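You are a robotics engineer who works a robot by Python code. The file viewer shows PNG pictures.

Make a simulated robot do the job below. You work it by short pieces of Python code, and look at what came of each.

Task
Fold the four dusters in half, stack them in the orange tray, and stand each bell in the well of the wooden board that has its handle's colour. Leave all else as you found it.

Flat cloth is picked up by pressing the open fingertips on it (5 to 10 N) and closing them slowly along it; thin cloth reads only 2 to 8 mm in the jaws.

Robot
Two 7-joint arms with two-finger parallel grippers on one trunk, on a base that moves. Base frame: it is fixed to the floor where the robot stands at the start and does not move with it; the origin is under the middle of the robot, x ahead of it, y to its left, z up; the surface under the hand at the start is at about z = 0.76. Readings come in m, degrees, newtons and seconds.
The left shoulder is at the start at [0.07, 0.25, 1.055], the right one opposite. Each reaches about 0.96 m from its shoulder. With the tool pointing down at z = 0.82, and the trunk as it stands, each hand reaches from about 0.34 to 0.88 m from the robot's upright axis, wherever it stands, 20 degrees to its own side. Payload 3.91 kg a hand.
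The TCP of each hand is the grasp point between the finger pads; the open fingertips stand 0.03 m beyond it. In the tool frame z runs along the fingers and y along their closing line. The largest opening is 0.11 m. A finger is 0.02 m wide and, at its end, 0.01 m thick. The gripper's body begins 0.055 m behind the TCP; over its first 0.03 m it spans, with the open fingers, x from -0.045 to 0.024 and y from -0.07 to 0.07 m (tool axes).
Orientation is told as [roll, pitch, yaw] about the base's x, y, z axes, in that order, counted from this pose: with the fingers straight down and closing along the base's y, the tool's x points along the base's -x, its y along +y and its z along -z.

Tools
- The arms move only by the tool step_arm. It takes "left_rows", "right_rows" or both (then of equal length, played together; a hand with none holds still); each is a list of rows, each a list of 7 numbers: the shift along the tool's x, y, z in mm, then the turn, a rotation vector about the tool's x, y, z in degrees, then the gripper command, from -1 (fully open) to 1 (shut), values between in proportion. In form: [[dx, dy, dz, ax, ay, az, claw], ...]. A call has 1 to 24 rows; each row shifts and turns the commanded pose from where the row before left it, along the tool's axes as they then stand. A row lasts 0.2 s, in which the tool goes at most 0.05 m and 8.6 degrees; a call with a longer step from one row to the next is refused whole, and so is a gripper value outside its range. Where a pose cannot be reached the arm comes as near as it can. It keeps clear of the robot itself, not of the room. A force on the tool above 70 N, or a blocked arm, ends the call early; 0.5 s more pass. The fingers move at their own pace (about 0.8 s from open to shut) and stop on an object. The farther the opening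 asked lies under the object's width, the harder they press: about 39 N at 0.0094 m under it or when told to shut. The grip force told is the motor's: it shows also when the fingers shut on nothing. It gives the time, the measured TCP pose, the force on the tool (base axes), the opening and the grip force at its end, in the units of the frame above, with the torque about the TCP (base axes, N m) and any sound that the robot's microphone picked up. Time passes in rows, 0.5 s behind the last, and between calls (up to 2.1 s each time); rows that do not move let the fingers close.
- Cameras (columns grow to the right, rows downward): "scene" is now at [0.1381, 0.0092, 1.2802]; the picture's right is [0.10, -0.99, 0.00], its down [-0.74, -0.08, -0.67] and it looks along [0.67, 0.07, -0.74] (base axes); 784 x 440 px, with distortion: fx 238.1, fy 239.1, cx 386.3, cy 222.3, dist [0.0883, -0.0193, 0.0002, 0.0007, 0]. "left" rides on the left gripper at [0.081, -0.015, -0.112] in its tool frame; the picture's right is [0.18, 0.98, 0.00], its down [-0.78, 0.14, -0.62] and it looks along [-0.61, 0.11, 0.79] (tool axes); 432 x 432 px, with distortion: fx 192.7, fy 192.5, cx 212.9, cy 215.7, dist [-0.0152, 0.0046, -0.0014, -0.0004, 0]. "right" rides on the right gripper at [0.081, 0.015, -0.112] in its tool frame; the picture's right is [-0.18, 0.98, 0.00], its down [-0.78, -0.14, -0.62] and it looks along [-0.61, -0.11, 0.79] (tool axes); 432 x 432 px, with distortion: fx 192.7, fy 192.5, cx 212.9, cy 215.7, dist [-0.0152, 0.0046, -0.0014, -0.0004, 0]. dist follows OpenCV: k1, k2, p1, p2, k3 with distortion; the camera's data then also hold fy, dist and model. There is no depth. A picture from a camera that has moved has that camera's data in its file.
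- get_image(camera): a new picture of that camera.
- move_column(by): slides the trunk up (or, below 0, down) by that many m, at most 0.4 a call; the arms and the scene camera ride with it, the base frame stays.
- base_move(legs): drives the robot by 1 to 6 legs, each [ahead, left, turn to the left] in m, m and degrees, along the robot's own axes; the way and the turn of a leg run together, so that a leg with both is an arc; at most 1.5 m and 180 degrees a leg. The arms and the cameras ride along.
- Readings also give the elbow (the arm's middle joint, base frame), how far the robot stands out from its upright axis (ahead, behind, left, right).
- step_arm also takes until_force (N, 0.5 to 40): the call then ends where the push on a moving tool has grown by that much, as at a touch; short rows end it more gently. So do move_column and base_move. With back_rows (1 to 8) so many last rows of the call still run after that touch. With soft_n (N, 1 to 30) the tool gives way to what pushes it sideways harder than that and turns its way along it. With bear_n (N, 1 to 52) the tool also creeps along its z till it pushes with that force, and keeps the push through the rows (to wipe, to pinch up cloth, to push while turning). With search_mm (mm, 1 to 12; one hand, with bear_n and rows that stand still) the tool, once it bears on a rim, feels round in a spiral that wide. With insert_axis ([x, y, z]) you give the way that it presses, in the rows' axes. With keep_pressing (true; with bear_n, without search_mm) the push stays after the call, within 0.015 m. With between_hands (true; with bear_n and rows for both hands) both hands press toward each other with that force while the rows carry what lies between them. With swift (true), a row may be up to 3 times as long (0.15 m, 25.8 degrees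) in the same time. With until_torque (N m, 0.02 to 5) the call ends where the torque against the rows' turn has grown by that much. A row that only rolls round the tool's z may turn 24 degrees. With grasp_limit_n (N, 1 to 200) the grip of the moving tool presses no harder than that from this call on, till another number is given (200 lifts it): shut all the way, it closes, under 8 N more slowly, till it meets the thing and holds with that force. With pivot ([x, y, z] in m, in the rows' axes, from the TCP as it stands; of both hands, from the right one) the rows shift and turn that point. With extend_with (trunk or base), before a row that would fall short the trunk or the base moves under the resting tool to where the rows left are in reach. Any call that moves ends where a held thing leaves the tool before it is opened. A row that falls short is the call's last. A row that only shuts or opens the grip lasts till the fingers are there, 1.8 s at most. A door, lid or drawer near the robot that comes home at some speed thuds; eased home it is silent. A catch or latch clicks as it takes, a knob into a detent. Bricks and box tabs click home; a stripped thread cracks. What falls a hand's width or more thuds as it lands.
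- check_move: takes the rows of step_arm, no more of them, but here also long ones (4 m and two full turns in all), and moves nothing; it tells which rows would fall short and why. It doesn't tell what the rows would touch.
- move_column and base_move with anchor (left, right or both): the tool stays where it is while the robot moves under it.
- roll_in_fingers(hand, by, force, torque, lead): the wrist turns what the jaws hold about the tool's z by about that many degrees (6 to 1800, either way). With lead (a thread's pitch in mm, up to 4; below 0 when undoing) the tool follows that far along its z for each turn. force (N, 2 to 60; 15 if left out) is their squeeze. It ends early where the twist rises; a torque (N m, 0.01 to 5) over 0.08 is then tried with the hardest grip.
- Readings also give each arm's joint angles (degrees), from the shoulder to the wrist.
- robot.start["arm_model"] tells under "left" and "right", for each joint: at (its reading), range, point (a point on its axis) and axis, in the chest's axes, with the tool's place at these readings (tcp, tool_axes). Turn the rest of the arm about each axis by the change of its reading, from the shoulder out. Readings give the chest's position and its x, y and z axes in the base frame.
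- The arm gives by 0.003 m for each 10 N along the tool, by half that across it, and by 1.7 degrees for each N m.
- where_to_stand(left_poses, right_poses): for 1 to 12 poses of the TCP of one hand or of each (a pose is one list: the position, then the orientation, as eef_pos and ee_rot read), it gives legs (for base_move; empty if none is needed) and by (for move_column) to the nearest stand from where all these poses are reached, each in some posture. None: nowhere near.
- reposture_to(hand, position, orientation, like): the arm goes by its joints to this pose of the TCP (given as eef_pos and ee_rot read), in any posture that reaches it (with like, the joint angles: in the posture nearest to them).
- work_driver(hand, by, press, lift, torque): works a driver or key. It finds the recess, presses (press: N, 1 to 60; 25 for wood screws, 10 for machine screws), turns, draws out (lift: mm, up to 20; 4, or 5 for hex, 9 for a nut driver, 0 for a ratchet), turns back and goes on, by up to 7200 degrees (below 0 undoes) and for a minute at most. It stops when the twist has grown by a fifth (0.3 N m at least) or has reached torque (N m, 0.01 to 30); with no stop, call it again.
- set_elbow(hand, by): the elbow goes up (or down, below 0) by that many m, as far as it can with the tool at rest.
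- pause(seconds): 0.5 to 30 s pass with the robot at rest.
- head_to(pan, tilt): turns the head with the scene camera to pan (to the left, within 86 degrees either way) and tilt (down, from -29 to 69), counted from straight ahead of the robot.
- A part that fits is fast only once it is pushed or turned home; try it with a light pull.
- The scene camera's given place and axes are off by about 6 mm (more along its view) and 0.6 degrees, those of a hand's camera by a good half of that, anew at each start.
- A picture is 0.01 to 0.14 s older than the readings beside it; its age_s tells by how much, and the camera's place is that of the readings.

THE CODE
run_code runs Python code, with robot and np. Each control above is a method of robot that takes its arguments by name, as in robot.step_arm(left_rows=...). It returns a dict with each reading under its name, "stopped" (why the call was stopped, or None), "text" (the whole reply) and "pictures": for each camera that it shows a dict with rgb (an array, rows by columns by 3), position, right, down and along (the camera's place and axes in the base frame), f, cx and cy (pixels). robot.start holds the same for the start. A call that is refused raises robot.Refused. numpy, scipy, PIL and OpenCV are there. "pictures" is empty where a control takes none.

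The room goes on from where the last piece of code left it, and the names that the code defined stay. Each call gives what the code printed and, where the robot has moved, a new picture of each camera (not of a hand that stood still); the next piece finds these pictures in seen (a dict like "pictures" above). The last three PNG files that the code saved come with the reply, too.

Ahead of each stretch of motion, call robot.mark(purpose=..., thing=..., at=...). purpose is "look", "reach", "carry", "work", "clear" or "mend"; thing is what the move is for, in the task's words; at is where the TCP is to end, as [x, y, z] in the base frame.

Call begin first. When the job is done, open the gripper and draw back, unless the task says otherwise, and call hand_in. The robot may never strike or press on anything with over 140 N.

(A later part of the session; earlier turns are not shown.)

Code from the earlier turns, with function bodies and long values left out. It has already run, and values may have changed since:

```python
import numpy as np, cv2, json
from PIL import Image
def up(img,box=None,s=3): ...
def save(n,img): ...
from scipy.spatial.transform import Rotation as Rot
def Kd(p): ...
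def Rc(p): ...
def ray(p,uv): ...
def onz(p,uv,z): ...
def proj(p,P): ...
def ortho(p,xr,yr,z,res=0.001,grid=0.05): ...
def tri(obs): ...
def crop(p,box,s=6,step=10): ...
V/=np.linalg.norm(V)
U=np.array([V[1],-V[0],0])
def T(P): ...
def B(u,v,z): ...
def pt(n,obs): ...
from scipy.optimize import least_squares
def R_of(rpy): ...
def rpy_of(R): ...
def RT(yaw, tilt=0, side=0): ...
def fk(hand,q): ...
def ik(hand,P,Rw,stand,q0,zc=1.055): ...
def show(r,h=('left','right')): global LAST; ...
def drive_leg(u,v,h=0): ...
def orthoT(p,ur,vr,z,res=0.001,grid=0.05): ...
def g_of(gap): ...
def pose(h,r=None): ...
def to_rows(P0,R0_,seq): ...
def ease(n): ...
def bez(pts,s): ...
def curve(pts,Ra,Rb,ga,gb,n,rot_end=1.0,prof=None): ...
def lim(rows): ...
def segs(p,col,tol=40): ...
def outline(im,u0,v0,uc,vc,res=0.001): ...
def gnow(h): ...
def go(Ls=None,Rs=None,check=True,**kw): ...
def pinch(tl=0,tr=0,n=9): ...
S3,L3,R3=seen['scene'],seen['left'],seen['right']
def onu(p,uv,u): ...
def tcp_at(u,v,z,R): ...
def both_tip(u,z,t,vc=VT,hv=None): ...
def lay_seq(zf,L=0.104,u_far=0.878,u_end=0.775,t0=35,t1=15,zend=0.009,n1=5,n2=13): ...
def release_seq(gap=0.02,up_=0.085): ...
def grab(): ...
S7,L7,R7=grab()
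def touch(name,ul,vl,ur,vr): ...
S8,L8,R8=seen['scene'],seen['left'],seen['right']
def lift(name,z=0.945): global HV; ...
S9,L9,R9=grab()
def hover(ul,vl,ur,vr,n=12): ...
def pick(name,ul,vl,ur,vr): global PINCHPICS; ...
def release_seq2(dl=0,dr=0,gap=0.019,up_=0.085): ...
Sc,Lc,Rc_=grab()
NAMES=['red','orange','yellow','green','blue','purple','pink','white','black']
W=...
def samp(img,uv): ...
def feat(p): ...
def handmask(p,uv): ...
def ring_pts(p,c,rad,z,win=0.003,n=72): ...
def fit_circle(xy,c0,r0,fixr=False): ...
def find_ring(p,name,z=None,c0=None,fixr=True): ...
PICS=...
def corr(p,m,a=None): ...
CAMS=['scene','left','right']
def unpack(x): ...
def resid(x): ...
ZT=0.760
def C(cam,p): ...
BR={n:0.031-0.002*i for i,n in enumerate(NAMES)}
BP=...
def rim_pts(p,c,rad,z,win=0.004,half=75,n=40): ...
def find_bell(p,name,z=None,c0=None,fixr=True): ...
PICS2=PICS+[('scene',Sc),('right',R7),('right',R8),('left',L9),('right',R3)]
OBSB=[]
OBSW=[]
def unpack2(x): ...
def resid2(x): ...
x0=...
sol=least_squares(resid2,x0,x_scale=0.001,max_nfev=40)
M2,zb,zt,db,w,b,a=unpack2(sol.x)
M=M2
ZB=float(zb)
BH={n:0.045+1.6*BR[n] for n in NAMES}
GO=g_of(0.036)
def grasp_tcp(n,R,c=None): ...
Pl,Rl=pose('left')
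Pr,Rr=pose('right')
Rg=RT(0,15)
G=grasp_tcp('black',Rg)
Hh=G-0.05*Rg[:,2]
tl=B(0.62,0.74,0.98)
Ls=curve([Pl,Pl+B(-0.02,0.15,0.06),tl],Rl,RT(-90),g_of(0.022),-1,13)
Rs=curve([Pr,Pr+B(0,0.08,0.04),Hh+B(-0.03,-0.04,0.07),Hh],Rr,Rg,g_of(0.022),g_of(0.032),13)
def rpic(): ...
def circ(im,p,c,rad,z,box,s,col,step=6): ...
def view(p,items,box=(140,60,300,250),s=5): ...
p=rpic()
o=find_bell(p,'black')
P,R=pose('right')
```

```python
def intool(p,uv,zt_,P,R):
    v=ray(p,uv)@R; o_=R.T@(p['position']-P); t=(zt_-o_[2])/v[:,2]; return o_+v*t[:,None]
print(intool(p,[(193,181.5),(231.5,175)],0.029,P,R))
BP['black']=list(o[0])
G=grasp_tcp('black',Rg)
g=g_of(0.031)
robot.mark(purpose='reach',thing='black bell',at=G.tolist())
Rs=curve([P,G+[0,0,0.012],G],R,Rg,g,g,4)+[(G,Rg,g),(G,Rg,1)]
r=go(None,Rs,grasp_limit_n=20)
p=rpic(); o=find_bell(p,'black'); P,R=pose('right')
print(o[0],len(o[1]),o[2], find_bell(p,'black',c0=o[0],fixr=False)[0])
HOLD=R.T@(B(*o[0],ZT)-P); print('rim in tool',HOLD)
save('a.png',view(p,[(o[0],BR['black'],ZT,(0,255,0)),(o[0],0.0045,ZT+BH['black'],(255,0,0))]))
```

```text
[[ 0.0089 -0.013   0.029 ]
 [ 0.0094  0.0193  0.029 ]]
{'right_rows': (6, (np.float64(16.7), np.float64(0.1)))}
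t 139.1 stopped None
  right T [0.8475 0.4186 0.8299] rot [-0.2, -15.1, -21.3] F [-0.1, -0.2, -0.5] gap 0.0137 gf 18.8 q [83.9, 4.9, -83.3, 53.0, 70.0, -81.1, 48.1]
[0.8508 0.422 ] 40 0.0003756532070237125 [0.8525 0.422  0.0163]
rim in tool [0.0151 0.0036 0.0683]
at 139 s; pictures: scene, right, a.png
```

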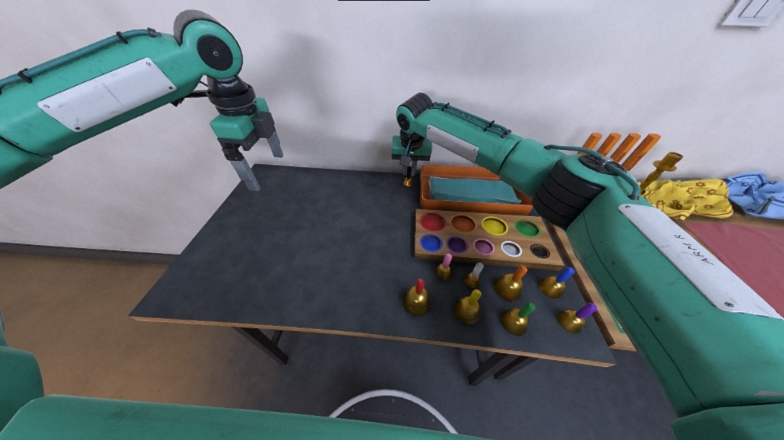

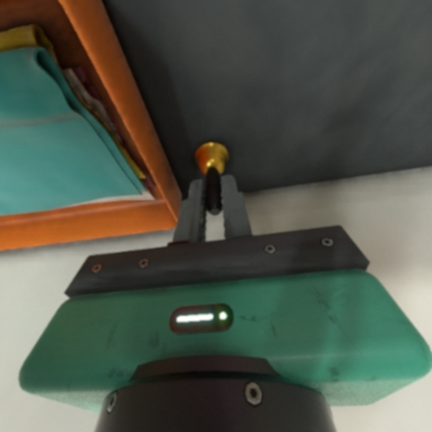

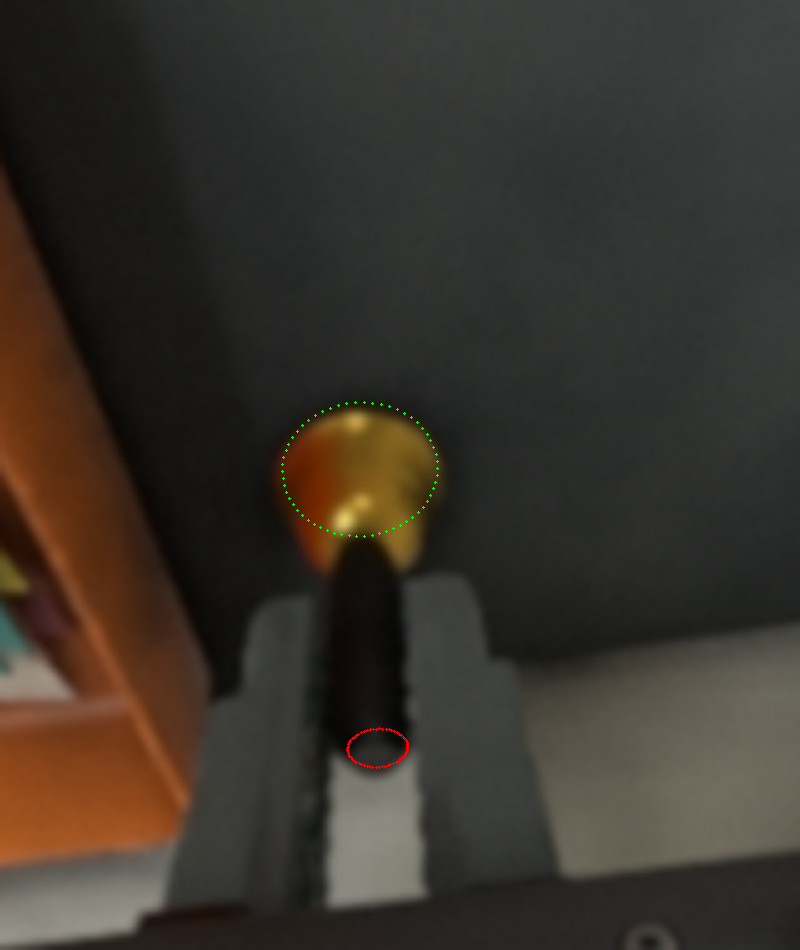

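```python
# camera offset along the closing line, as the fingertips show it
_p=robot.get_image(camera='right')['pictures']['right']
M['right']=M['right'].copy(); M['right'][3:]+=Rc(_p).T@(-0.0032*R[:,1])
def measure_bell(p,n,z=None,c0=None):
    z=z or ZT; o=find_bell(p,n,z,c0)
    if o is None: return None
    uv=rim_pts(p,o[0],BR[n]+0.0004,z,0.003,half=88,n=60)
    x,res=fit_circle(T(onz(p,uv,z))[:,:2],o[0],BR[n])
    return x,o[0],len(uv),float(np.median(np.abs(res)))
p=rpic(); m=measure_bell(p,'black'); print(m)
HOLD=R.T@(B(*m[0][:2],ZT)-P); print('rim in tool',HOLD)
def arch(P0,P1,ztop,rb=0.045):
    a=P0.copy(); a[2]=max(ztop,P0[2]); b=P1.copy(); b[2]=max(ztop,P1[2]); D=np.linalg.norm(b-a); d=(b-a)/D
    h0=a[2]-P0[2]; h1=b[2]-P1[2]; rh=min(rb,D/2)
    pts=[P0]
    for s in np.linspace(0,1,25): pts.append(bez([a-[0,0,min(rb,h0)],a,a+d*rh],s))
    for s in np.linspace(0,1,25): pts.append(bez([b-d*rh,b,b-[0,0,min(rb,h1)]],s))
    pts.append(P1); return np.array(pts)
def along(pts,Ra,Rb,ga,gb,vmax=0.042,v0=0.012,v1=0.010,acc=0.010,nmin=0):
    Ls=np.r_[0,np.cumsum(np.linalg.norm(np.diff(pts,axis=0),axis=1))]; Lt=Ls[-1]
    n=max(2,nmin)
    while True:
        v=np.minimum(vmax,np.minimum(v0+acc*np.arange(n),v1+acc*np.arange(n)[::-1]))
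        if v.sum()>=Lt: break
        n+=1
    f=np.cumsum(v)/v.sum(); rv=Rot.from_matrix(Rb@Ra.T).as_rotvec()
    return [(np.array([np.interp(x*Lt,Ls,pts[:,k]) for k in range(3)]),Rot.from_rotvec(rv*x).as_matrix()@Ra,ga+(gb-ga)*x) for x in f]
PLACED={}
def obstacles(skip):
    out=[]
    for n in NAMES:
        if n==skip: continue
        c,z=(PLACED[n],0.772) if n in PLACED else (BP[n],ZT)
        out+=[(np.array(c[:2]),0.008,z+BH[n]),(np.array(c[:2]),BR[n],z+1.6*BR[n])]
    return out
def clearance(pts_bottom,rad,skip):
    # least gap between an upright cylinder (bottom at pts) and the other bells
    q=T(pts_bottom); best=1
    for c,r_,zt_ in obstacles(skip):
        dh=np.linalg.norm(q[:,:2]-c,axis=1)-r_-rad; dv=q[:,2]-zt_
        best=min(best,np.maximum(dh,dv).min())
    return best
Rg=R.copy()
Hw=B(W['black'][0],W['black'][1],ZB+0.016)-Rg@HOLD
pts=arch(P,Hw,P[2]+0.085,0.04)
Rs=along(pts,R,Rg,1,1)
print(clearance(np.array([s[0]+Rg@HOLD for s in Rs]),BR['black'],'black'))
for s in Rs: print(T(s[0]+Rg@HOLD))
robot.mark(purpose='carry',thing='black bell',at=(Hw-[0,0,0.027]).tolist())
r=go(None,Rs)
p=rpic(); P,R=pose('right'); rim=T(P+R@HOLD); print('rim',rim)
for n in NAMES:
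    o=find_ring(p,n,fixr=False)
    if o is not None and len(o[1])>25: print(n,o[0],o[0]-W[n],len(o[1]),o[2])
o=find_ring(p,'black')
save('a.png',view(p,[(rim,BR['black'],rim[2],(0,255,0)),(o[0],W['black'][2],ZB,(255,0,0))],box=(160,90,270,210),s=8))
```

```text
(array([0.8524, 0.4187, 0.0164]), array([0.8508, 0.4189]), 60, 7.044376764653998e-05)
rim in tool [0.0135 0.0003 0.0688]
0.04751815710108774
[0.8524 0.4187 0.7714]
[0.8524 0.4187 0.7924]
[0.8508 0.4168 0.8226]
[0.8315 0.3932 0.8447]
[0.8062 0.3622 0.845 ]
[0.7809 0.3312 0.845 ]
[0.7556 0.3002 0.845 ]
[0.7303 0.2692 0.845 ]
[0.705  0.2382 0.845 ]
[0.6797 0.2072 0.845 ]
[0.6543 0.1762 0.845 ]
[0.629  0.1452 0.845 ]
[0.605  0.1158 0.8437]
[0.5908 0.0985 0.8275]
[0.588  0.095  0.8091]
[0.5879 0.0949 0.7996]
{'right_rows': (16, (np.float64(40.0), np.float64(0.0)))}
t 143.2 stopped None
  right T [0.5821 0.0949 0.8692] rot [0.0, -15.1, -21.4] F [0.2, -0.3, -0.9] gap 0.0137 gf 18.7 q [79.3, 68.2, -77.4, 122.7, 75.8, -85.3, 53.8]
rim [0.587  0.0952 0.7993]
red [0.6664 0.3468 0.0382] [ 0.0026 -0.0016  0.0002] 39 0.0002032761769077632
orange [0.6669 0.2645 0.0365] [ 0.0034 -0.0016  0.0005] 72 0.0002527408319010075
yellow [0.6666 0.1817 0.0344] [ 0.0036 -0.0024  0.0004] 72 0.00019202972504388428
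green [0.6653 0.0978 0.0327] [ 0.0026 -0.0039  0.0007] 26 0.0003764063695461245
purple [0.592  0.2888 0.0283] [ 0.0024 -0.0013  0.0003] 46 7.811694354631585e-05
pink [0.592  0.223  0.0261] [ 0.0032 -0.0022  0.0001] 72 0.00012753889959513378
white [0.592  0.1576 0.0241] [ 0.0037 -0.0026  0.0001] 72 8.394075330533383e-05
black [0.5922 0.0925 0.0219] [ 0.0043 -0.0024 -0.0001] 62 0.00029533310545817144
at 143 s; pictures: scene, right, a.png
```

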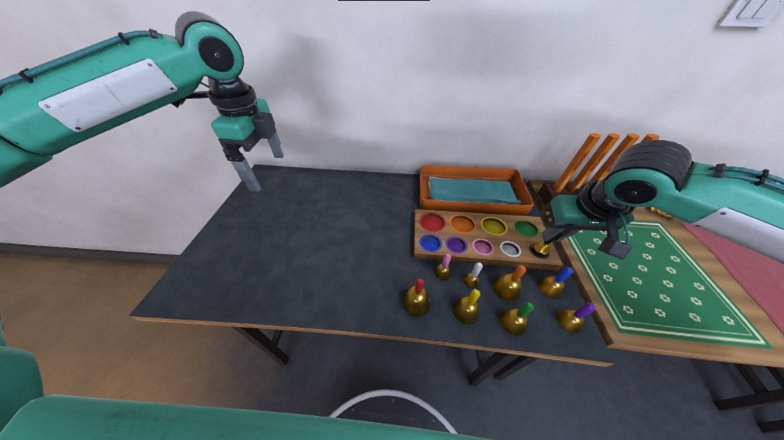

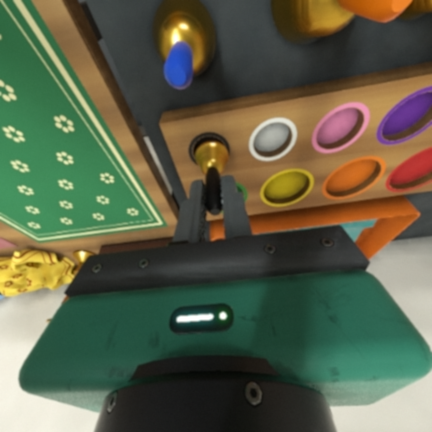

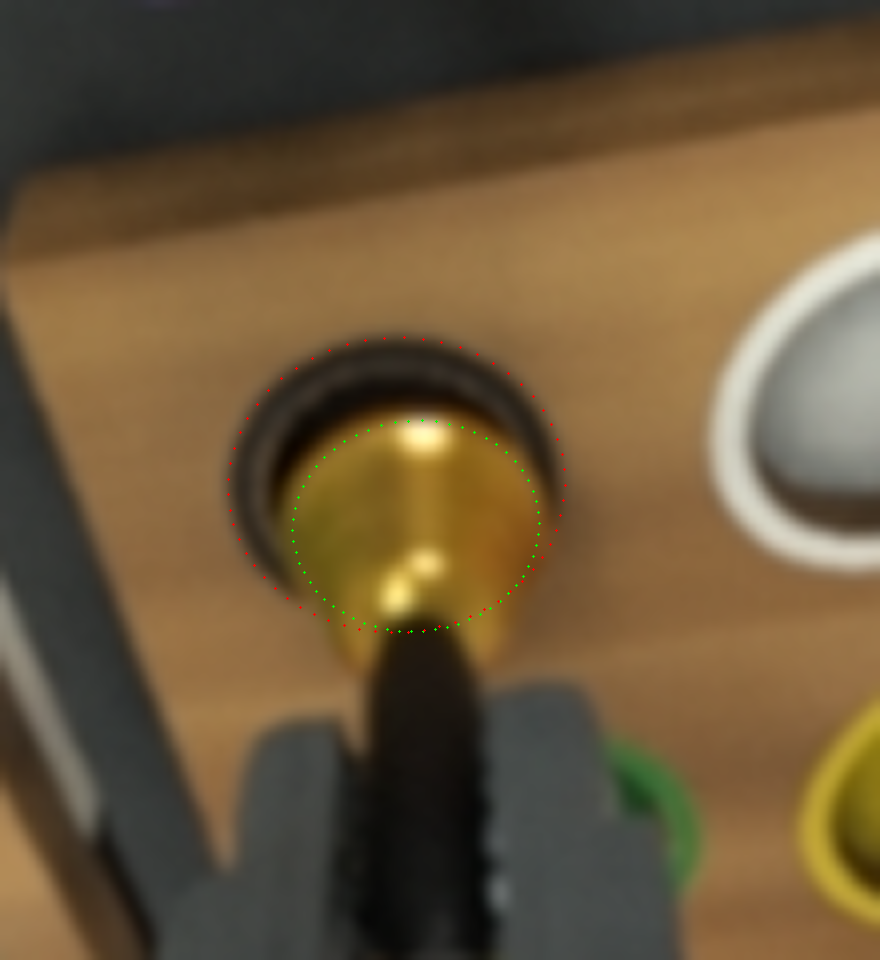

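```python
def lower(n,c,zstop=0.766):
    P,R=pose('right'); off=Rg@HOLD
    z0=(P+R@HOLD)[2]
    def at(z): return B(c[0],c[1],z)-off
    zs=[z0-0.003,ZB+0.008,ZB+0.004]+list(np.arange(ZB,zstop-1e-6,-0.004))
    Rs=[(at(z),Rg,1) for z in zs]
    Rs[0]=((Rs[0][0]*0.7+0.3*P),Rg,1)
    r=go(None,Rs,until_force=3)
    P,R=pose('right'); rim=T(P+R@HOLD); print('rim',rim,'depth',round(ZB-rim[2],4))
    return r,rim
robot.mark(purpose='carry',thing='black bell',at=(B(0.5917,0.0924,0.772)-Rg@HOLD).tolist())
r,rim=lower('black',(0.5917,0.0924))
p=rpic()
save('a.png',view(p,[],box=(160,90,270,210),s=8))
```

```text
{'right_rows': (8, (np.float64(5.8), np.float64(0.2)))}
t 145.3 stopped stopped in row 8 (right hand): the force on the tool changed by as much as was asked; the commanded pose now lies on the row's line, as far along as the tool got
  right T [0.5873 0.0919 0.8448] rot [0.0, -15.1, -21.3] F [0.3, 0.2, -0.2] gap 0.0137 gf 19.3 q [78.8, 68.2, -80.6, 121.6, 73.7, -82.1, 53.4]
rim [0.5922 0.0922 0.7749] depth 0.0087
at 145 s; pictures: scene, right, a.png
```

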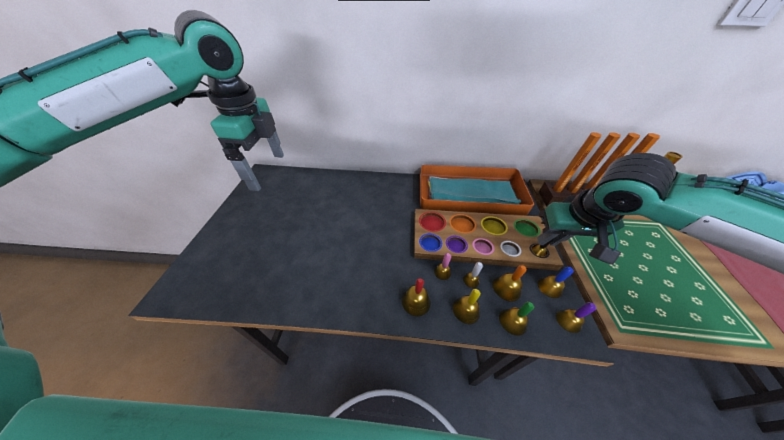

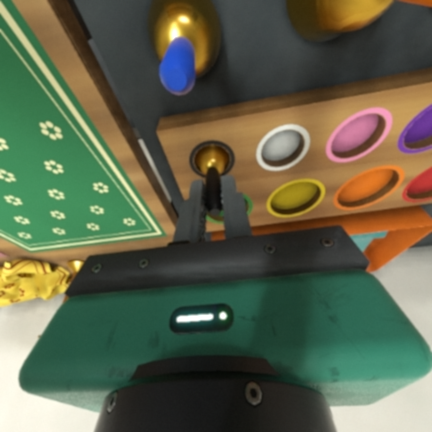

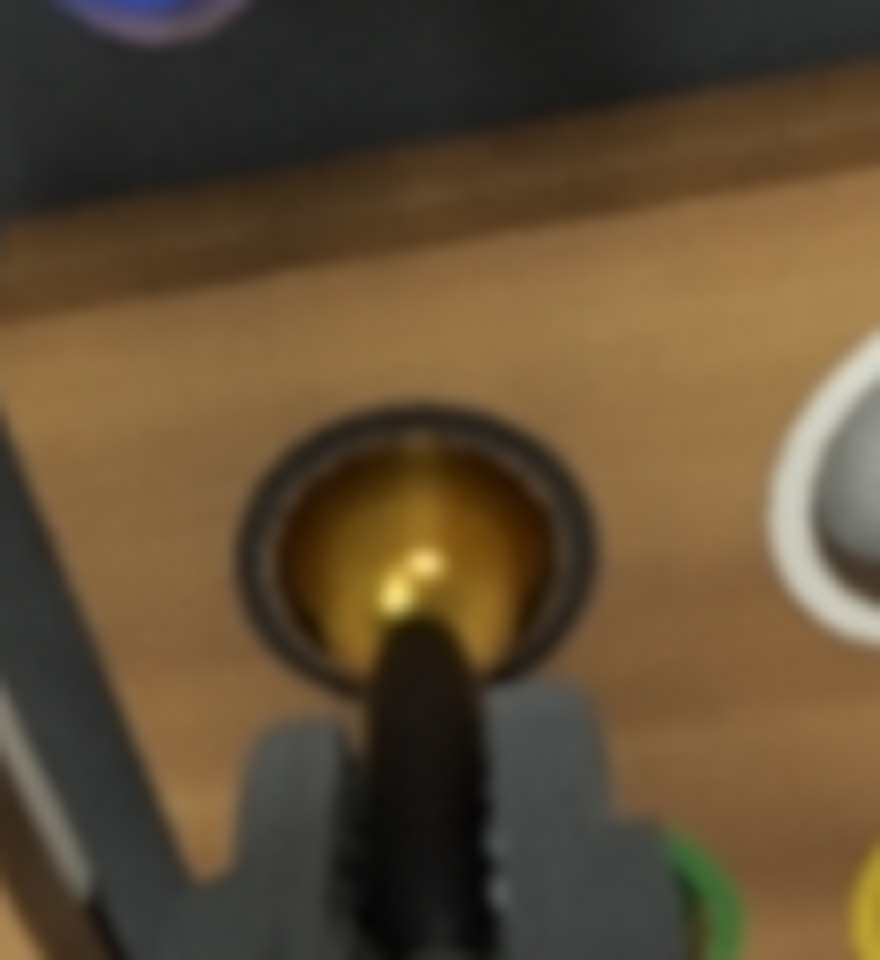

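```python
OFF=np.array([0.002,-0.0025])
for n in NAMES:
    if n!='black':
        o=find_bell(p,n)
        if o is not None and len(o[1])>25: print(n,measure_bell(p,n)[0][:2]-BP[n])
def arch2(P0,P1,ztop,rv0,rv1,rh=0.05):
    a=P0.copy(); a[2]=max(ztop,P0[2]); b=P1.copy(); b[2]=max(ztop,P1[2]); D=np.linalg.norm(b-a); d=(b-a)/D
    rh=min(rh,D/2); pts=[P0]
    for s in np.linspace(0,1,25): pts.append(bez([a-[0,0,min(rv0,a[2]-P0[2])],a,a+d*rh],s))
    for s in np.linspace(0,1,25): pts.append(bez([b-d*rh,b,b-[0,0,min(rv1,b[2]-P1[2])]],s))
    pts.append(P1); return np.array(pts)
def top_near(P0,P1,rad,skip):
    seg=T(np.linspace(P0,P1,60))[:,:2]; z=0
    for c,r_,zt_ in obstacles(skip):
        if np.linalg.norm(seg-c,axis=1).min()<r_+rad: z=max(z,zt_)
    return z
def next_grasp(prev,n):
    global Rg,HOLD
    P,R=pose('right')
    PLACED[prev]=T(P+R@HOLD)[:2]
    Rg=RT(0,0); G=grasp_tcp(n,Rg,np.array(BP[n])+OFF)
    zt_=top_near(P,G,0.045,None)+0.03+0.02
    pts=arch2(P,G,zt_,0.03,0.03)
    Rs=along(pts,R,Rg,GO,GO,vmax=0.04,v0=0.014,v1=0.009,acc=0.008)
    robot.mark(purpose='clear',thing=prev+' bell',at=(P+[0,0,0.04]).tolist())
    r=go(None,[(P,R,GO)]) if False else None
    return [(P,R,GO)]+Rs+[(G,Rg,GO),(G,Rg,1)],G
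Rs,G=next_grasp('black','orange')
for s in Rs: print(T(s[0]+0.03*s[1][:,2]))
```

```text
[0.5951 0.0919 0.8158]
[0.5946 0.0919 0.8285]
[0.5934 0.0923 0.8483]
[0.5797 0.1046 0.8672]
[0.5538 0.1283 0.8717]
[0.5262 0.1536 0.8714]
[0.5041 0.1738 0.8646]
[0.4937 0.1829 0.8471]
[0.4928 0.1833 0.8316]
[0.4925 0.1833 0.8234]
[0.4925 0.1833 0.8234]
[0.4925 0.1833 0.8234]
at 145 s; pictures: none, as the robot has not moved
```

```python
def release_and_grasp(prev,n):
    global Rg,HOLD
    P,R=pose('right')
    PLACED[prev]=T(P+R@HOLD)[:2]
    robot.mark(purpose='clear',thing=prev+' bell',at=P.tolist())
    r=robot.step_arm(right_rows=[[0,0,0,0,0,0,GO]]); show(r,['right'])
    P,R=pose('right')
    Rg=RT(0,0); G=grasp_tcp(n,Rg,np.array(BP[n])+OFF)
    zt_=top_near(P,G,0.045,None)+0.03+0.02
    Rs=along(arch2(P,G,zt_,0.03,0.03),R,Rg,GO,GO,vmax=0.04,v0=0.014,v1=0.008,acc=0.008)
    robot.mark(purpose='reach',thing=n+' bell',at=G.tolist())
    r=go(None,Rs+[(G,Rg,GO),(G,Rg,1)])
    p=rpic(); P,R=pose('right'); m=measure_bell(p,n,c0=T(P)[:2]); print(m)
    HOLD=R.T@(B(*m[0][:2],ZT)-P); print('rim in tool',HOLD)
    save('a.png',view(p,[(m[0],m[0][2],ZT,(0,255,0)),(m[0],0.0045,ZT+BH[n],(255,0,0))]))
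    return r,p
r,p=release_and_grasp('black','orange')
```

```text
t 145.9 stopped None
  right T [0.5871 0.0916 0.8448] rot [0.0, -15.1, -21.3] F [0.2, 0.1, -0.3] gap 0.0357 gf 0.1 q [78.8, 68.2, -80.5, 121.6, 73.8, -82.1, 53.4]
{'right_rows': (11, (np.float64(37.1), np.float64(2.7)))}
t 149.2 stopped None
  right T [0.4926 0.1845 0.8527] rot [-0.4, 0.1, -21.5] F [0.3, 0.0, 0.0] gap 0.0144 gf 14.6 q [79.9, 58.5, -80.2, 130.7, 86.6, -94.7, 71.6]
(array([0.4944, 0.1843, 0.029 ]), array([0.4944, 0.1843]), 60, 7.1679104730887e-05)
rim in tool [-0.002   0.0005  0.0927]
at 149 s; pictures: scene, right, a.png
```

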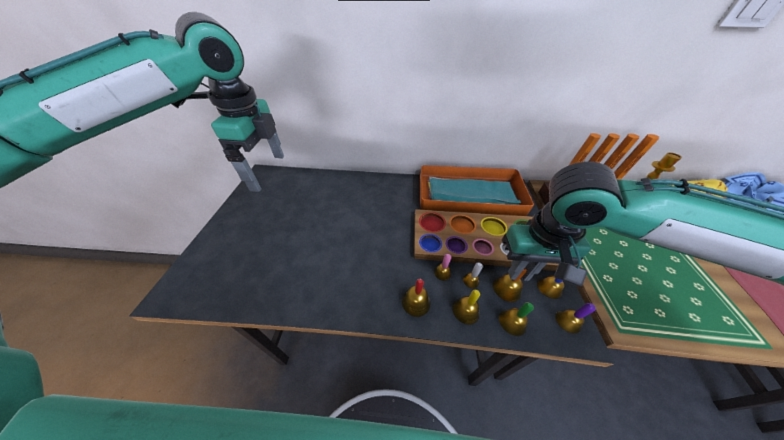

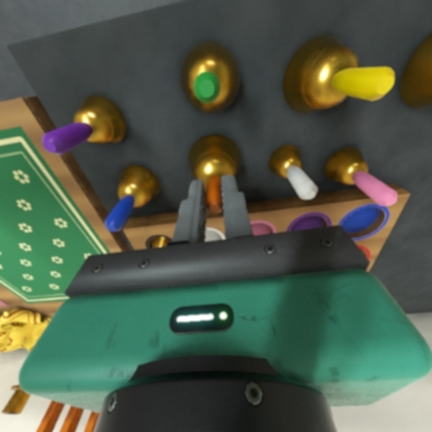

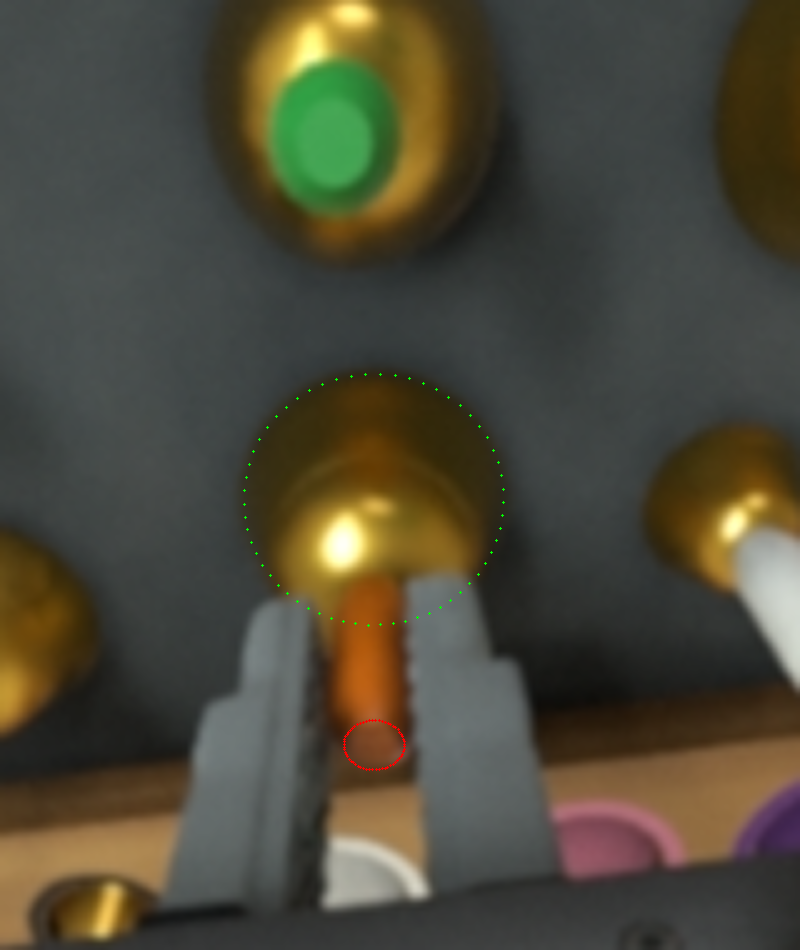

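```python
for n in NAMES:
    if n not in('black','orange'):
        o=find_bell(p,n)
        if o is not None and len(o[1])>25:
            m=measure_bell(p,n); print(n,m[0],m[0][:2]-BP[n],m[2])
OFF=np.array([0.004,-0.0015]); OFFW=np.array([0.0035,-0.002])
def carry(n):
    global Rg,RING
    P,R=pose('right'); Rg=R.copy(); off=Rg@HOLD
    cw=np.array(W[n][:2])+OFFW
    Hw=B(cw[0],cw[1],ZB+0.016)-off
    zb_=max(top_near(P+off,Hw+off,BR[n]+0.015,n)+0.016,ZB+0.034)
    while True:
        pts=arch2(P,Hw,zb_-off[2],0.04,0.035,0.04)
        cl=clearance(pts+off,BR[n],n)
        if cl>0.0085 or zb_>0.89: break
        zb_+=0.005
    Rs=along(pts,R,Rg,1,1,vmax=0.038,v0=0.011,v1=0.008,acc=0.008)
    print('bottom z',zb_,'clearance',cl)
    robot.mark(purpose='carry',thing=n+' bell',at=(Hw-[0,0,0.025]).tolist())
    r=go(None,Rs)
    p=rpic(); P,R=pose('right'); rim=T(P+R@HOLD); print('rim',rim)
    ds=[]
    for k in NAMES:
        o=find_ring(p,k,c0=np.array(W[k][:2])+OFFW,fixr=False)
        if o is not None and len(o[1])>25: print(' ',k,o[0],o[0]-W[k],len(o[1]),round(o[2]*1000,2))
    o=find_ring(p,n,c0=cw,fixr=False); RING=o[0]
    print('ring',RING,'delta',RING[:2]-rim[:2])
    save('a.png',view(p,[(rim,BR[n],rim[2],(0,255,0)),(o[0],o[0][2],ZB,(255,255,255))],box=(150,90,280,220),s=7))
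    return r,p
r,p=carry('orange')
```

```text
red [0.4422 0.3913 0.0313] [0.0041 0.001 ] 40
yellow [0.4333 0.2843 0.0274] [0.0041 0.0004] 60
green [0.4198 0.1926 0.0253] [ 0.0039 -0.0007] 60
blue [0.5068 0.0906 0.0232] [ 0.0043 -0.0007] 60
purple [0.4352 0.0815 0.022 ] [ 0.0049 -0.0014] 60
pink [0.5214 0.3271 0.0194] [0.0041 0.0003] 60
white [0.5058 0.2619 0.0171] [0.004  0.0002] 60
bottom z 0.8175971573331765 clearance 0.0250898446452033
{'right_rows': (10, (np.float64(36.9), np.float64(0.0)))}
t 152.4 stopped None
  right T [0.6654 0.2631 0.8929] rot [-0.5, -0.3, -21.5] F [0.0, -0.2, -1.3] gap 0.0141 gf 18.9 q [86.7, 36.1, -80.5, 97.6, 87.6, -98.0, 61.1]
rim [0.6679 0.2628 0.8002]
  red [0.6667 0.3469 0.038 ] [ 0.003  -0.0014 -0.    ] 72 0.16
  orange [0.6661 0.2646 0.0362] [ 0.0026 -0.0015  0.0002] 58 0.29
  yellow [0.6658 0.1827 0.034 ] [ 0.0027 -0.0014  0.    ] 72 0.08
  green [0.6654 0.1007 0.0319] [ 0.0028 -0.0009 -0.0001] 72 0.14
  blue [0.5924 0.3542 0.0299] [ 0.0027 -0.0011 -0.0001] 72 0.08
  purple [0.5922 0.289  0.0278] [ 0.0026 -0.0012 -0.0002] 72 0.06
  pink [0.5919 0.224  0.0258] [ 0.0031 -0.0012 -0.0002] 72 0.07
  white [0.5917 0.1592 0.0238] [ 0.0034 -0.0011 -0.0002] 72 0.1
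  black [0.5914 0.0944 0.0215] [ 0.0035 -0.0005 -0.0005] 65 0.16
ring [0.6661 0.2646 0.0362] delta [-0.0018  0.0018]
at 152 s; pictures: scene, right, a.png
```

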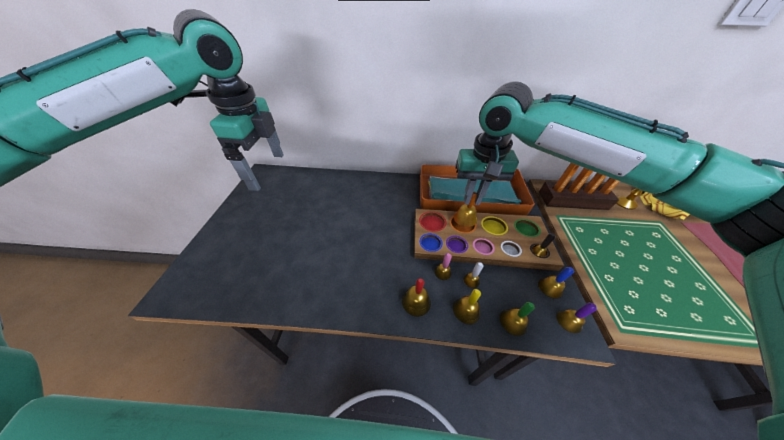

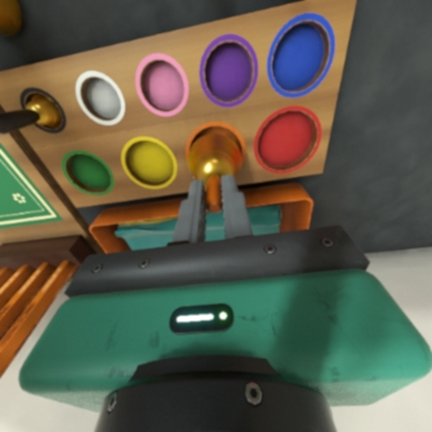

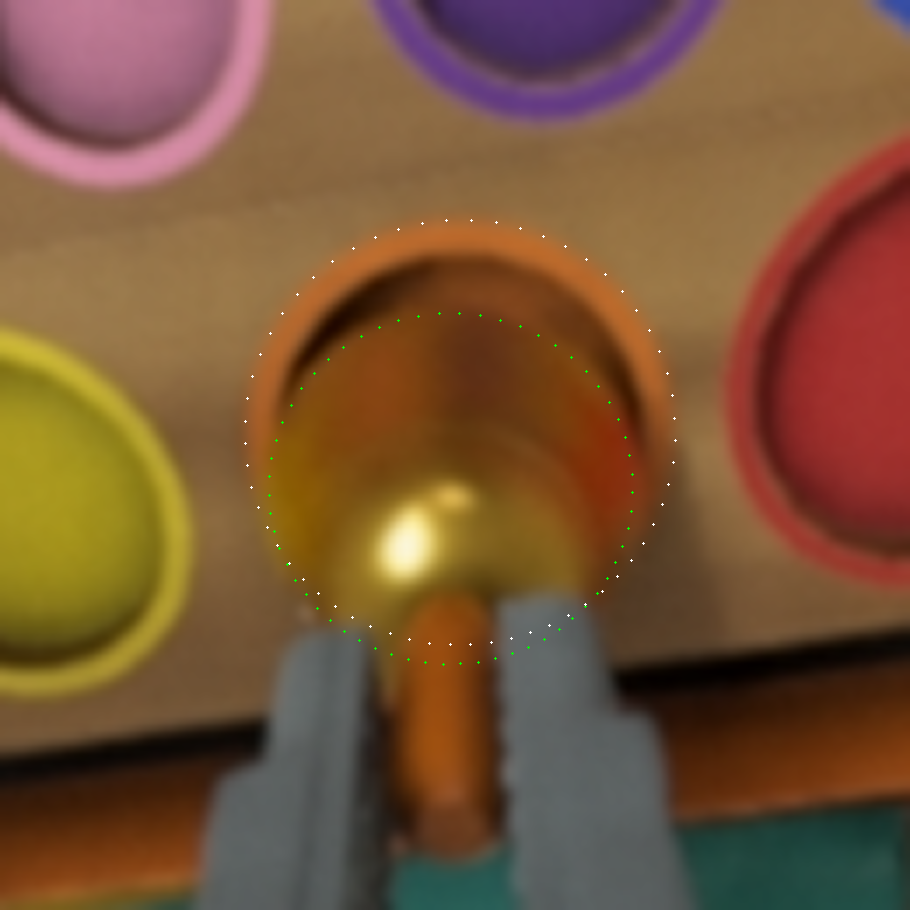

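```python
OFFW=np.array([0.003,-0.0012]); OFF=np.array([0.004,0.0])
def set_in(n):
    robot.mark(purpose='carry',thing=n+' bell',at=(B(RING[0],RING[1],0.774)-Rg@HOLD).tolist())
    r,rim=lower(n,RING[:2])
    p=rpic(); save('b.png',view(p,[],box=(150,90,280,220),s=5))
    return (r['stopped'] is not None) and 0.0065<ZB-rim[2]<0.014
ok=set_in('orange'); print('seated',ok)
if ok: r,p=release_and_grasp('orange','red')
```

```text
{'right_rows': (8, (np.float64(6.5), np.float64(0.4)))}
t 154.6 stopped stopped in row 8 (right hand): the force on the tool changed by as much as was asked; the commanded pose now lies on the row's line, as far along as the tool got
  right T [0.6642 0.2642 0.8663] rot [-0.1, 0.3, -21.5] F [-0.3, -0.2, -0.2] gap 0.0141 gf 18.6 q [84.3, 36.2, -81.1, 97.7, 86.2, -96.2, 60.9]
rim [0.6657 0.2646 0.7736] depth 0.01
seated True
t 155.2 stopped None
  right T [0.6643 0.264  0.8665] rot [-0.1, 0.4, -21.5] F [-0.3, -0.2, 0.0] gap 0.0361 gf 0.0 q [84.3, 36.2, -81.1, 97.7, 86.2, -96.2, 60.8]
{'right_rows': (14, (np.float64(38.5), np.float64(0.0)))}
t 159.0 stopped None
  right T [0.4423 0.3911 0.8558] rot [-0.2, -0.1, -21.6] F [-0.2, 0.0, 0.1] gap 0.0144 gf 13.7 q [82.7, 24.0, -83.8, 127.7, 86.4, -96.9, 103.2]
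(array([0.4417, 0.3917, 0.0312]), array([0.4415, 0.3916]), 60, 5.071014697501791e-05)
rim in tool [0.0008 0.0009 0.0958]
at 159 s; pictures: scene, right, b.png, a.png
```

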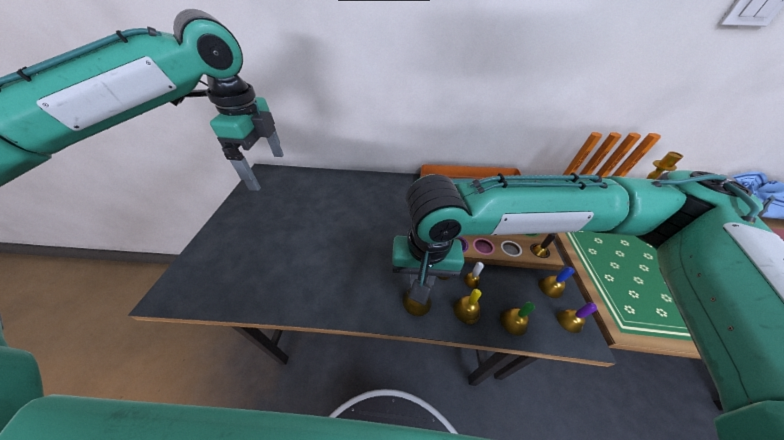

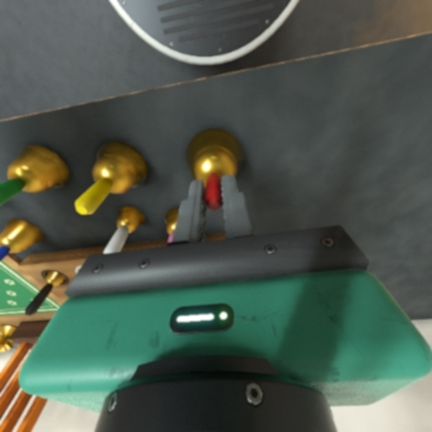

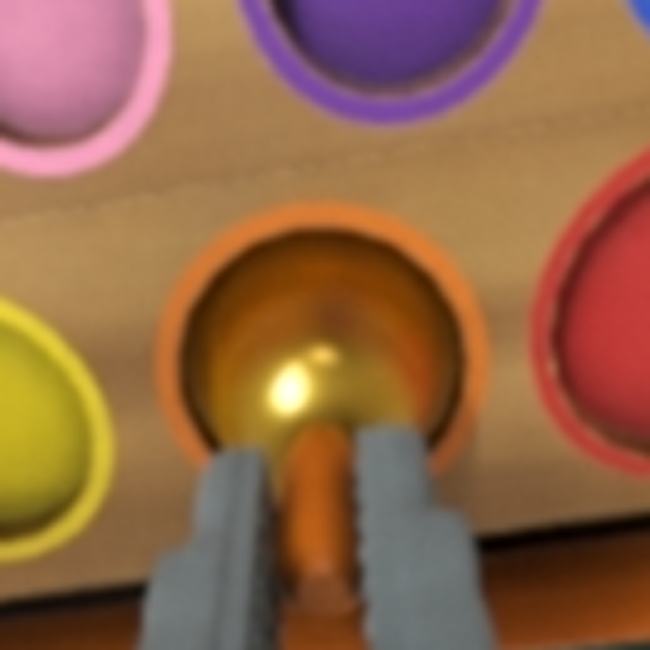

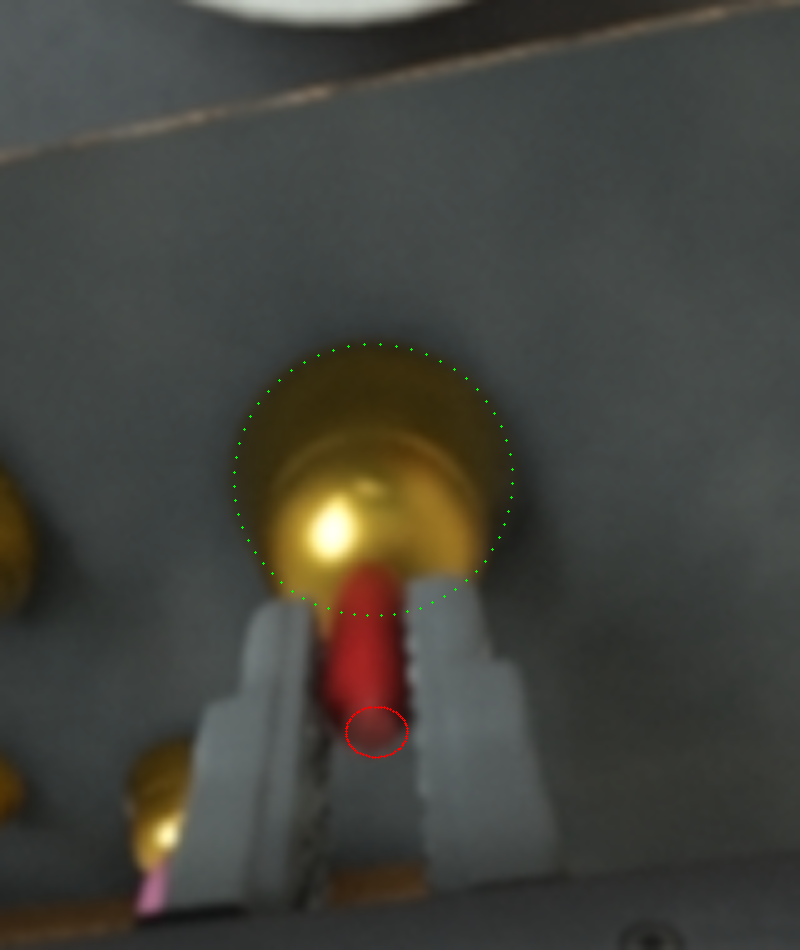

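```python
def cycle(n,nxt):
    r,p=carry(n)
    im=np.array(Image.open('a.png')); save('c.png',im)
    if r['stopped'] or r['right_finger_gap']<0.01 or np.linalg.norm(RING[:2]-np.array(W[n][:2])-OFFW)>0.003 or abs(RING[2]-W[n][2])>0.001:
        print('check first'); return
    ok=set_in(n); print('seated',ok)
    if ok and nxt: release_and_grasp(n,nxt)
cycle('red','yellow')
```

```text
bottom z 0.8514 clearance 0.02257627816078983
{'right_rows': (13, (np.float64(36.1), np.float64(0.0)))}
t 162.1 stopped None
  right T [0.6677 0.3467 0.8951] rot [0.0, -0.2, -21.6] F [0.0, 0.0, -1.8] gap 0.0141 gf 19.1 q [88.9, 26.0, -83.3, 93.0, 89.0, -96.0, 66.9]
rim [0.6672 0.3476 0.7993]
  red [0.6667 0.3473 0.0379] [ 0.0029 -0.0011 -0.0001] 57 0.3
  orange [0.6661 0.2653 0.0361] [ 0.0026 -0.0008  0.0001] 66 0.19
  yellow [0.6658 0.1834 0.034 ] [ 0.0028 -0.0007  0.    ] 72 0.16
  green [0.6654 0.1012 0.032 ] [ 0.0028 -0.0005 -0.    ] 60 0.15
  blue [0.5925 0.3544 0.0298] [ 0.0029 -0.0009 -0.0002] 72 0.04
  purple [0.5924 0.2894 0.0278] [ 0.0028 -0.0007 -0.0002] 72 0.08
  pink [0.592  0.2246 0.0258] [ 0.0032 -0.0006 -0.0002] 72 0.1
  white [0.5918 0.16   0.0239] [ 0.0035 -0.0003 -0.0001] 58 0.12
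ring [0.6667 0.3473 0.0379] delta [-0.0006 -0.0004]
{'right_rows': (8, (np.float64(5.6), np.float64(0.2)))}
t 164.3 stopped stopped in row 8 (right hand): the force on the tool changed by as much as was asked; the commanded pose now lies on the row's line, as far along as the tool got
  right T [0.6672 0.3459 0.8693] rot [0.0, -0.2, -21.6] F [0.3, 0.3, -0.5] gap 0.0141 gf 19.1 q [86.8, 26.2, -84.2, 93.3, 86.9, -94.4, 66.9]
rim [0.6667 0.3468 0.7735] depth 0.0101
seated True
t 164.9 stopped None
  right T [0.6673 0.3462 0.8695] rot [-0.1, -0.2, -21.6] F [-0.1, -0.1, -0.2] gap 0.0361 gf 0.0 q [86.8, 26.1, -84.2, 93.2, 87.0, -94.4, 66.9]
{'right_rows': (14, (np.float64(38.0), np.float64(0.0)))}
t 169.2 stopped None
  right T [0.4326 0.2837 0.8513] rot [-0.4, 0.2, -21.6] F [-0.2, 0.3, -0.1] gap 0.0141 gf 19.2 q [83.0, 42.9, -84.7, 137.4, 87.0, -94.5, 94.1]
(array([0.4332, 0.2836, 0.0271]), array([0.4332, 0.2836]), 60, 6.177067143763211e-05)
rim in tool [-0.001   0.0006  0.0913]
at 169 s; pictures: scene, right, c.png, b.png, a.png
```

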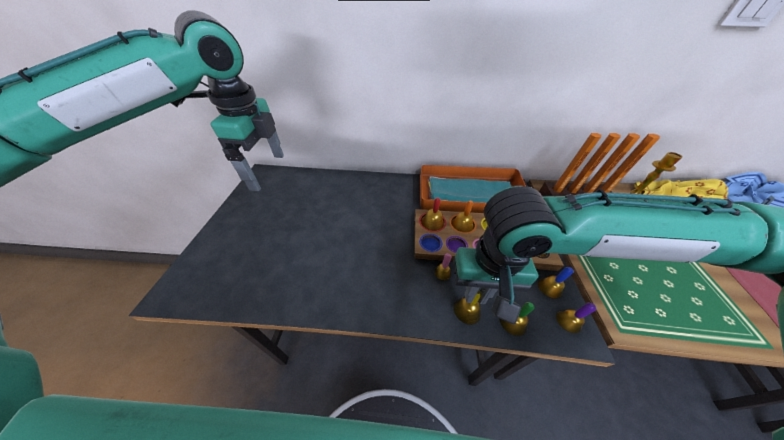

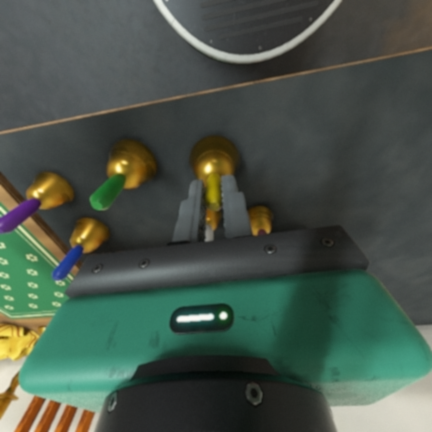

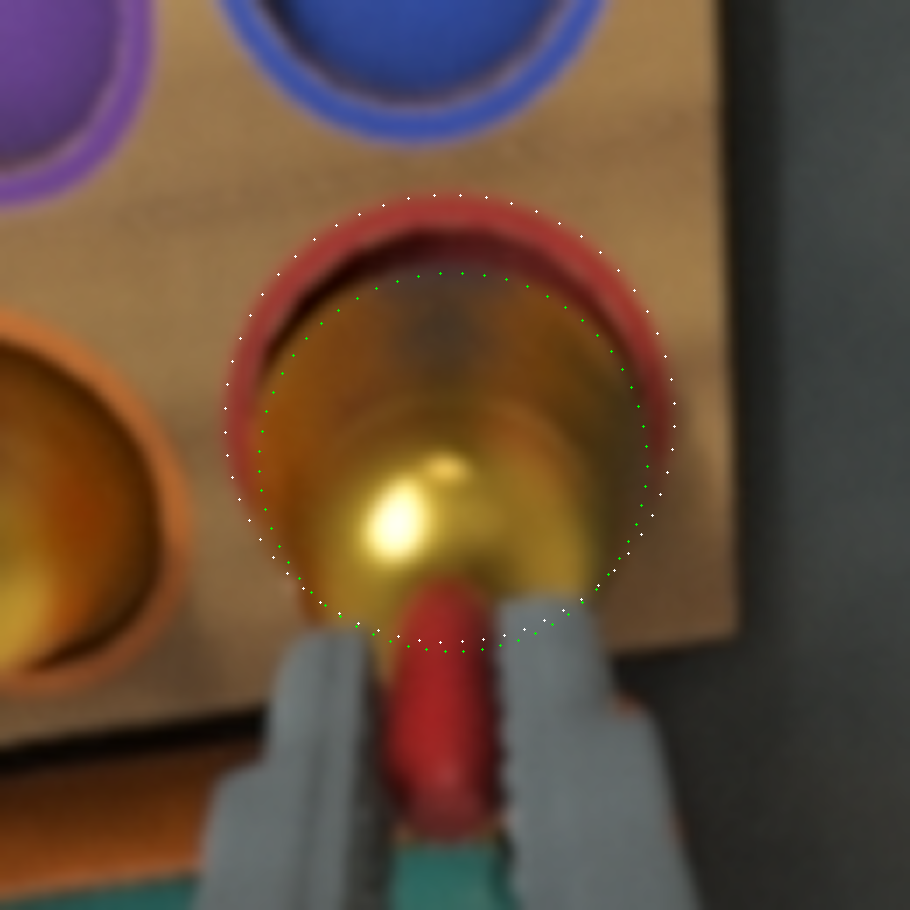

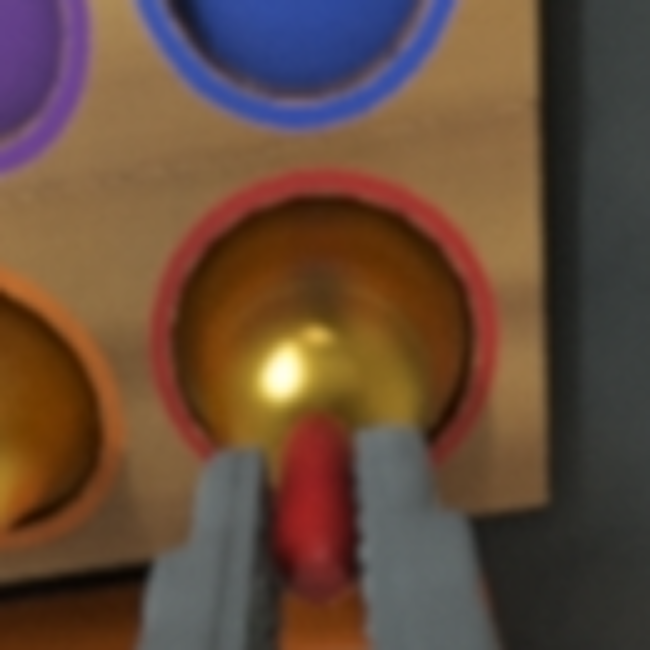

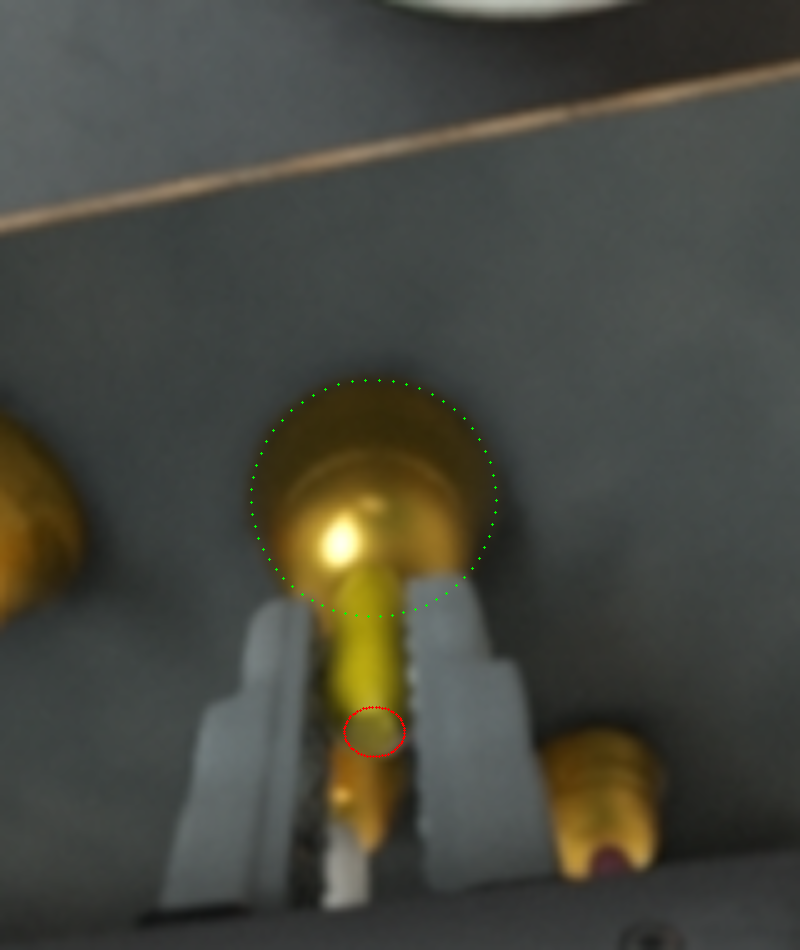

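```python
cycle('yellow',None)
P,R=pose('right'); G=grasp_tcp('green',RT(0,0),np.array(BP['green'])+OFF)
Rs=along(arch2(P,G,0.91,0.03,0.03),R,RT(0,0),GO,GO,vmax=0.04,v0=0.014,v1=0.008,acc=0.008)
c=go(None,Rs,check='only')
```

```text
bottom z 0.8482000000000001 clearance 0.014263888888888854
{'right_rows': (13, (np.float64(37.9), np.float64(0.0)))}
t 172.2 stopped None
  right T [0.6649 0.1823 0.8895] rot [-0.1, 0.2, -21.5] F [0.1, -0.2, -1.2] gap 0.0141 gf 19.0 q [87.0, 45.6, -81.0, 99.0, 88.9, -97.1, 53.1]
rim [0.6656 0.1827 0.7982]
  red [0.6668 0.3465 0.0379] [ 0.0031 -0.0018 -0.0001] 58 0.2
  orange [0.6663 0.2639 0.0361] [ 0.0028 -0.0021  0.0001] 66 0.12
  yellow [0.6662 0.1818 0.0342] [ 0.0032 -0.0022  0.0002] 57 0.28
  green [0.6657 0.0998 0.0319] [ 0.003  -0.0019 -0.0001] 72 0.1
  blue [0.5922 0.3539 0.03  ] [ 0.0026 -0.0015  0.    ] 43 0.08
  purple [0.5923 0.2883 0.0278] [ 0.0027 -0.0018 -0.0002] 72 0.08
  pink [0.592  0.2232 0.0259] [ 0.0032 -0.002  -0.0001] 72 0.06
  white [0.5918 0.1582 0.0239] [ 0.0035 -0.0021 -0.0001] 72 0.06
  black [0.5916 0.0932 0.0215] [ 0.0036 -0.0017 -0.0005] 63 0.08
ring [0.6662 0.1818 0.0342] delta [ 0.0007 -0.0009]
{'right_rows': (8, (np.float64(4.5), np.float64(0.3)))}
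t 174.4 stopped stopped in row 8 (right hand): the force on the tool changed by as much as was asked; the commanded pose now lies on the row's line, as far along as the tool got
  right T [0.666  0.1828 0.8649] rot [-0.6, 0.2, -21.6] F [0.3, -0.5, 0.2] gap 0.0141 gf 18.7 q [84.8, 45.4, -81.8, 98.9, 86.7, -95.5, 53.1]
rim [0.6667 0.1825 0.7736] depth 0.01
seated True
{'right_rows': (12, (np.float64(37.9), np.float64(0.1)))}
every row is in reach
at 174 s; pictures: scene, right, a.png, c.png, b.png
```

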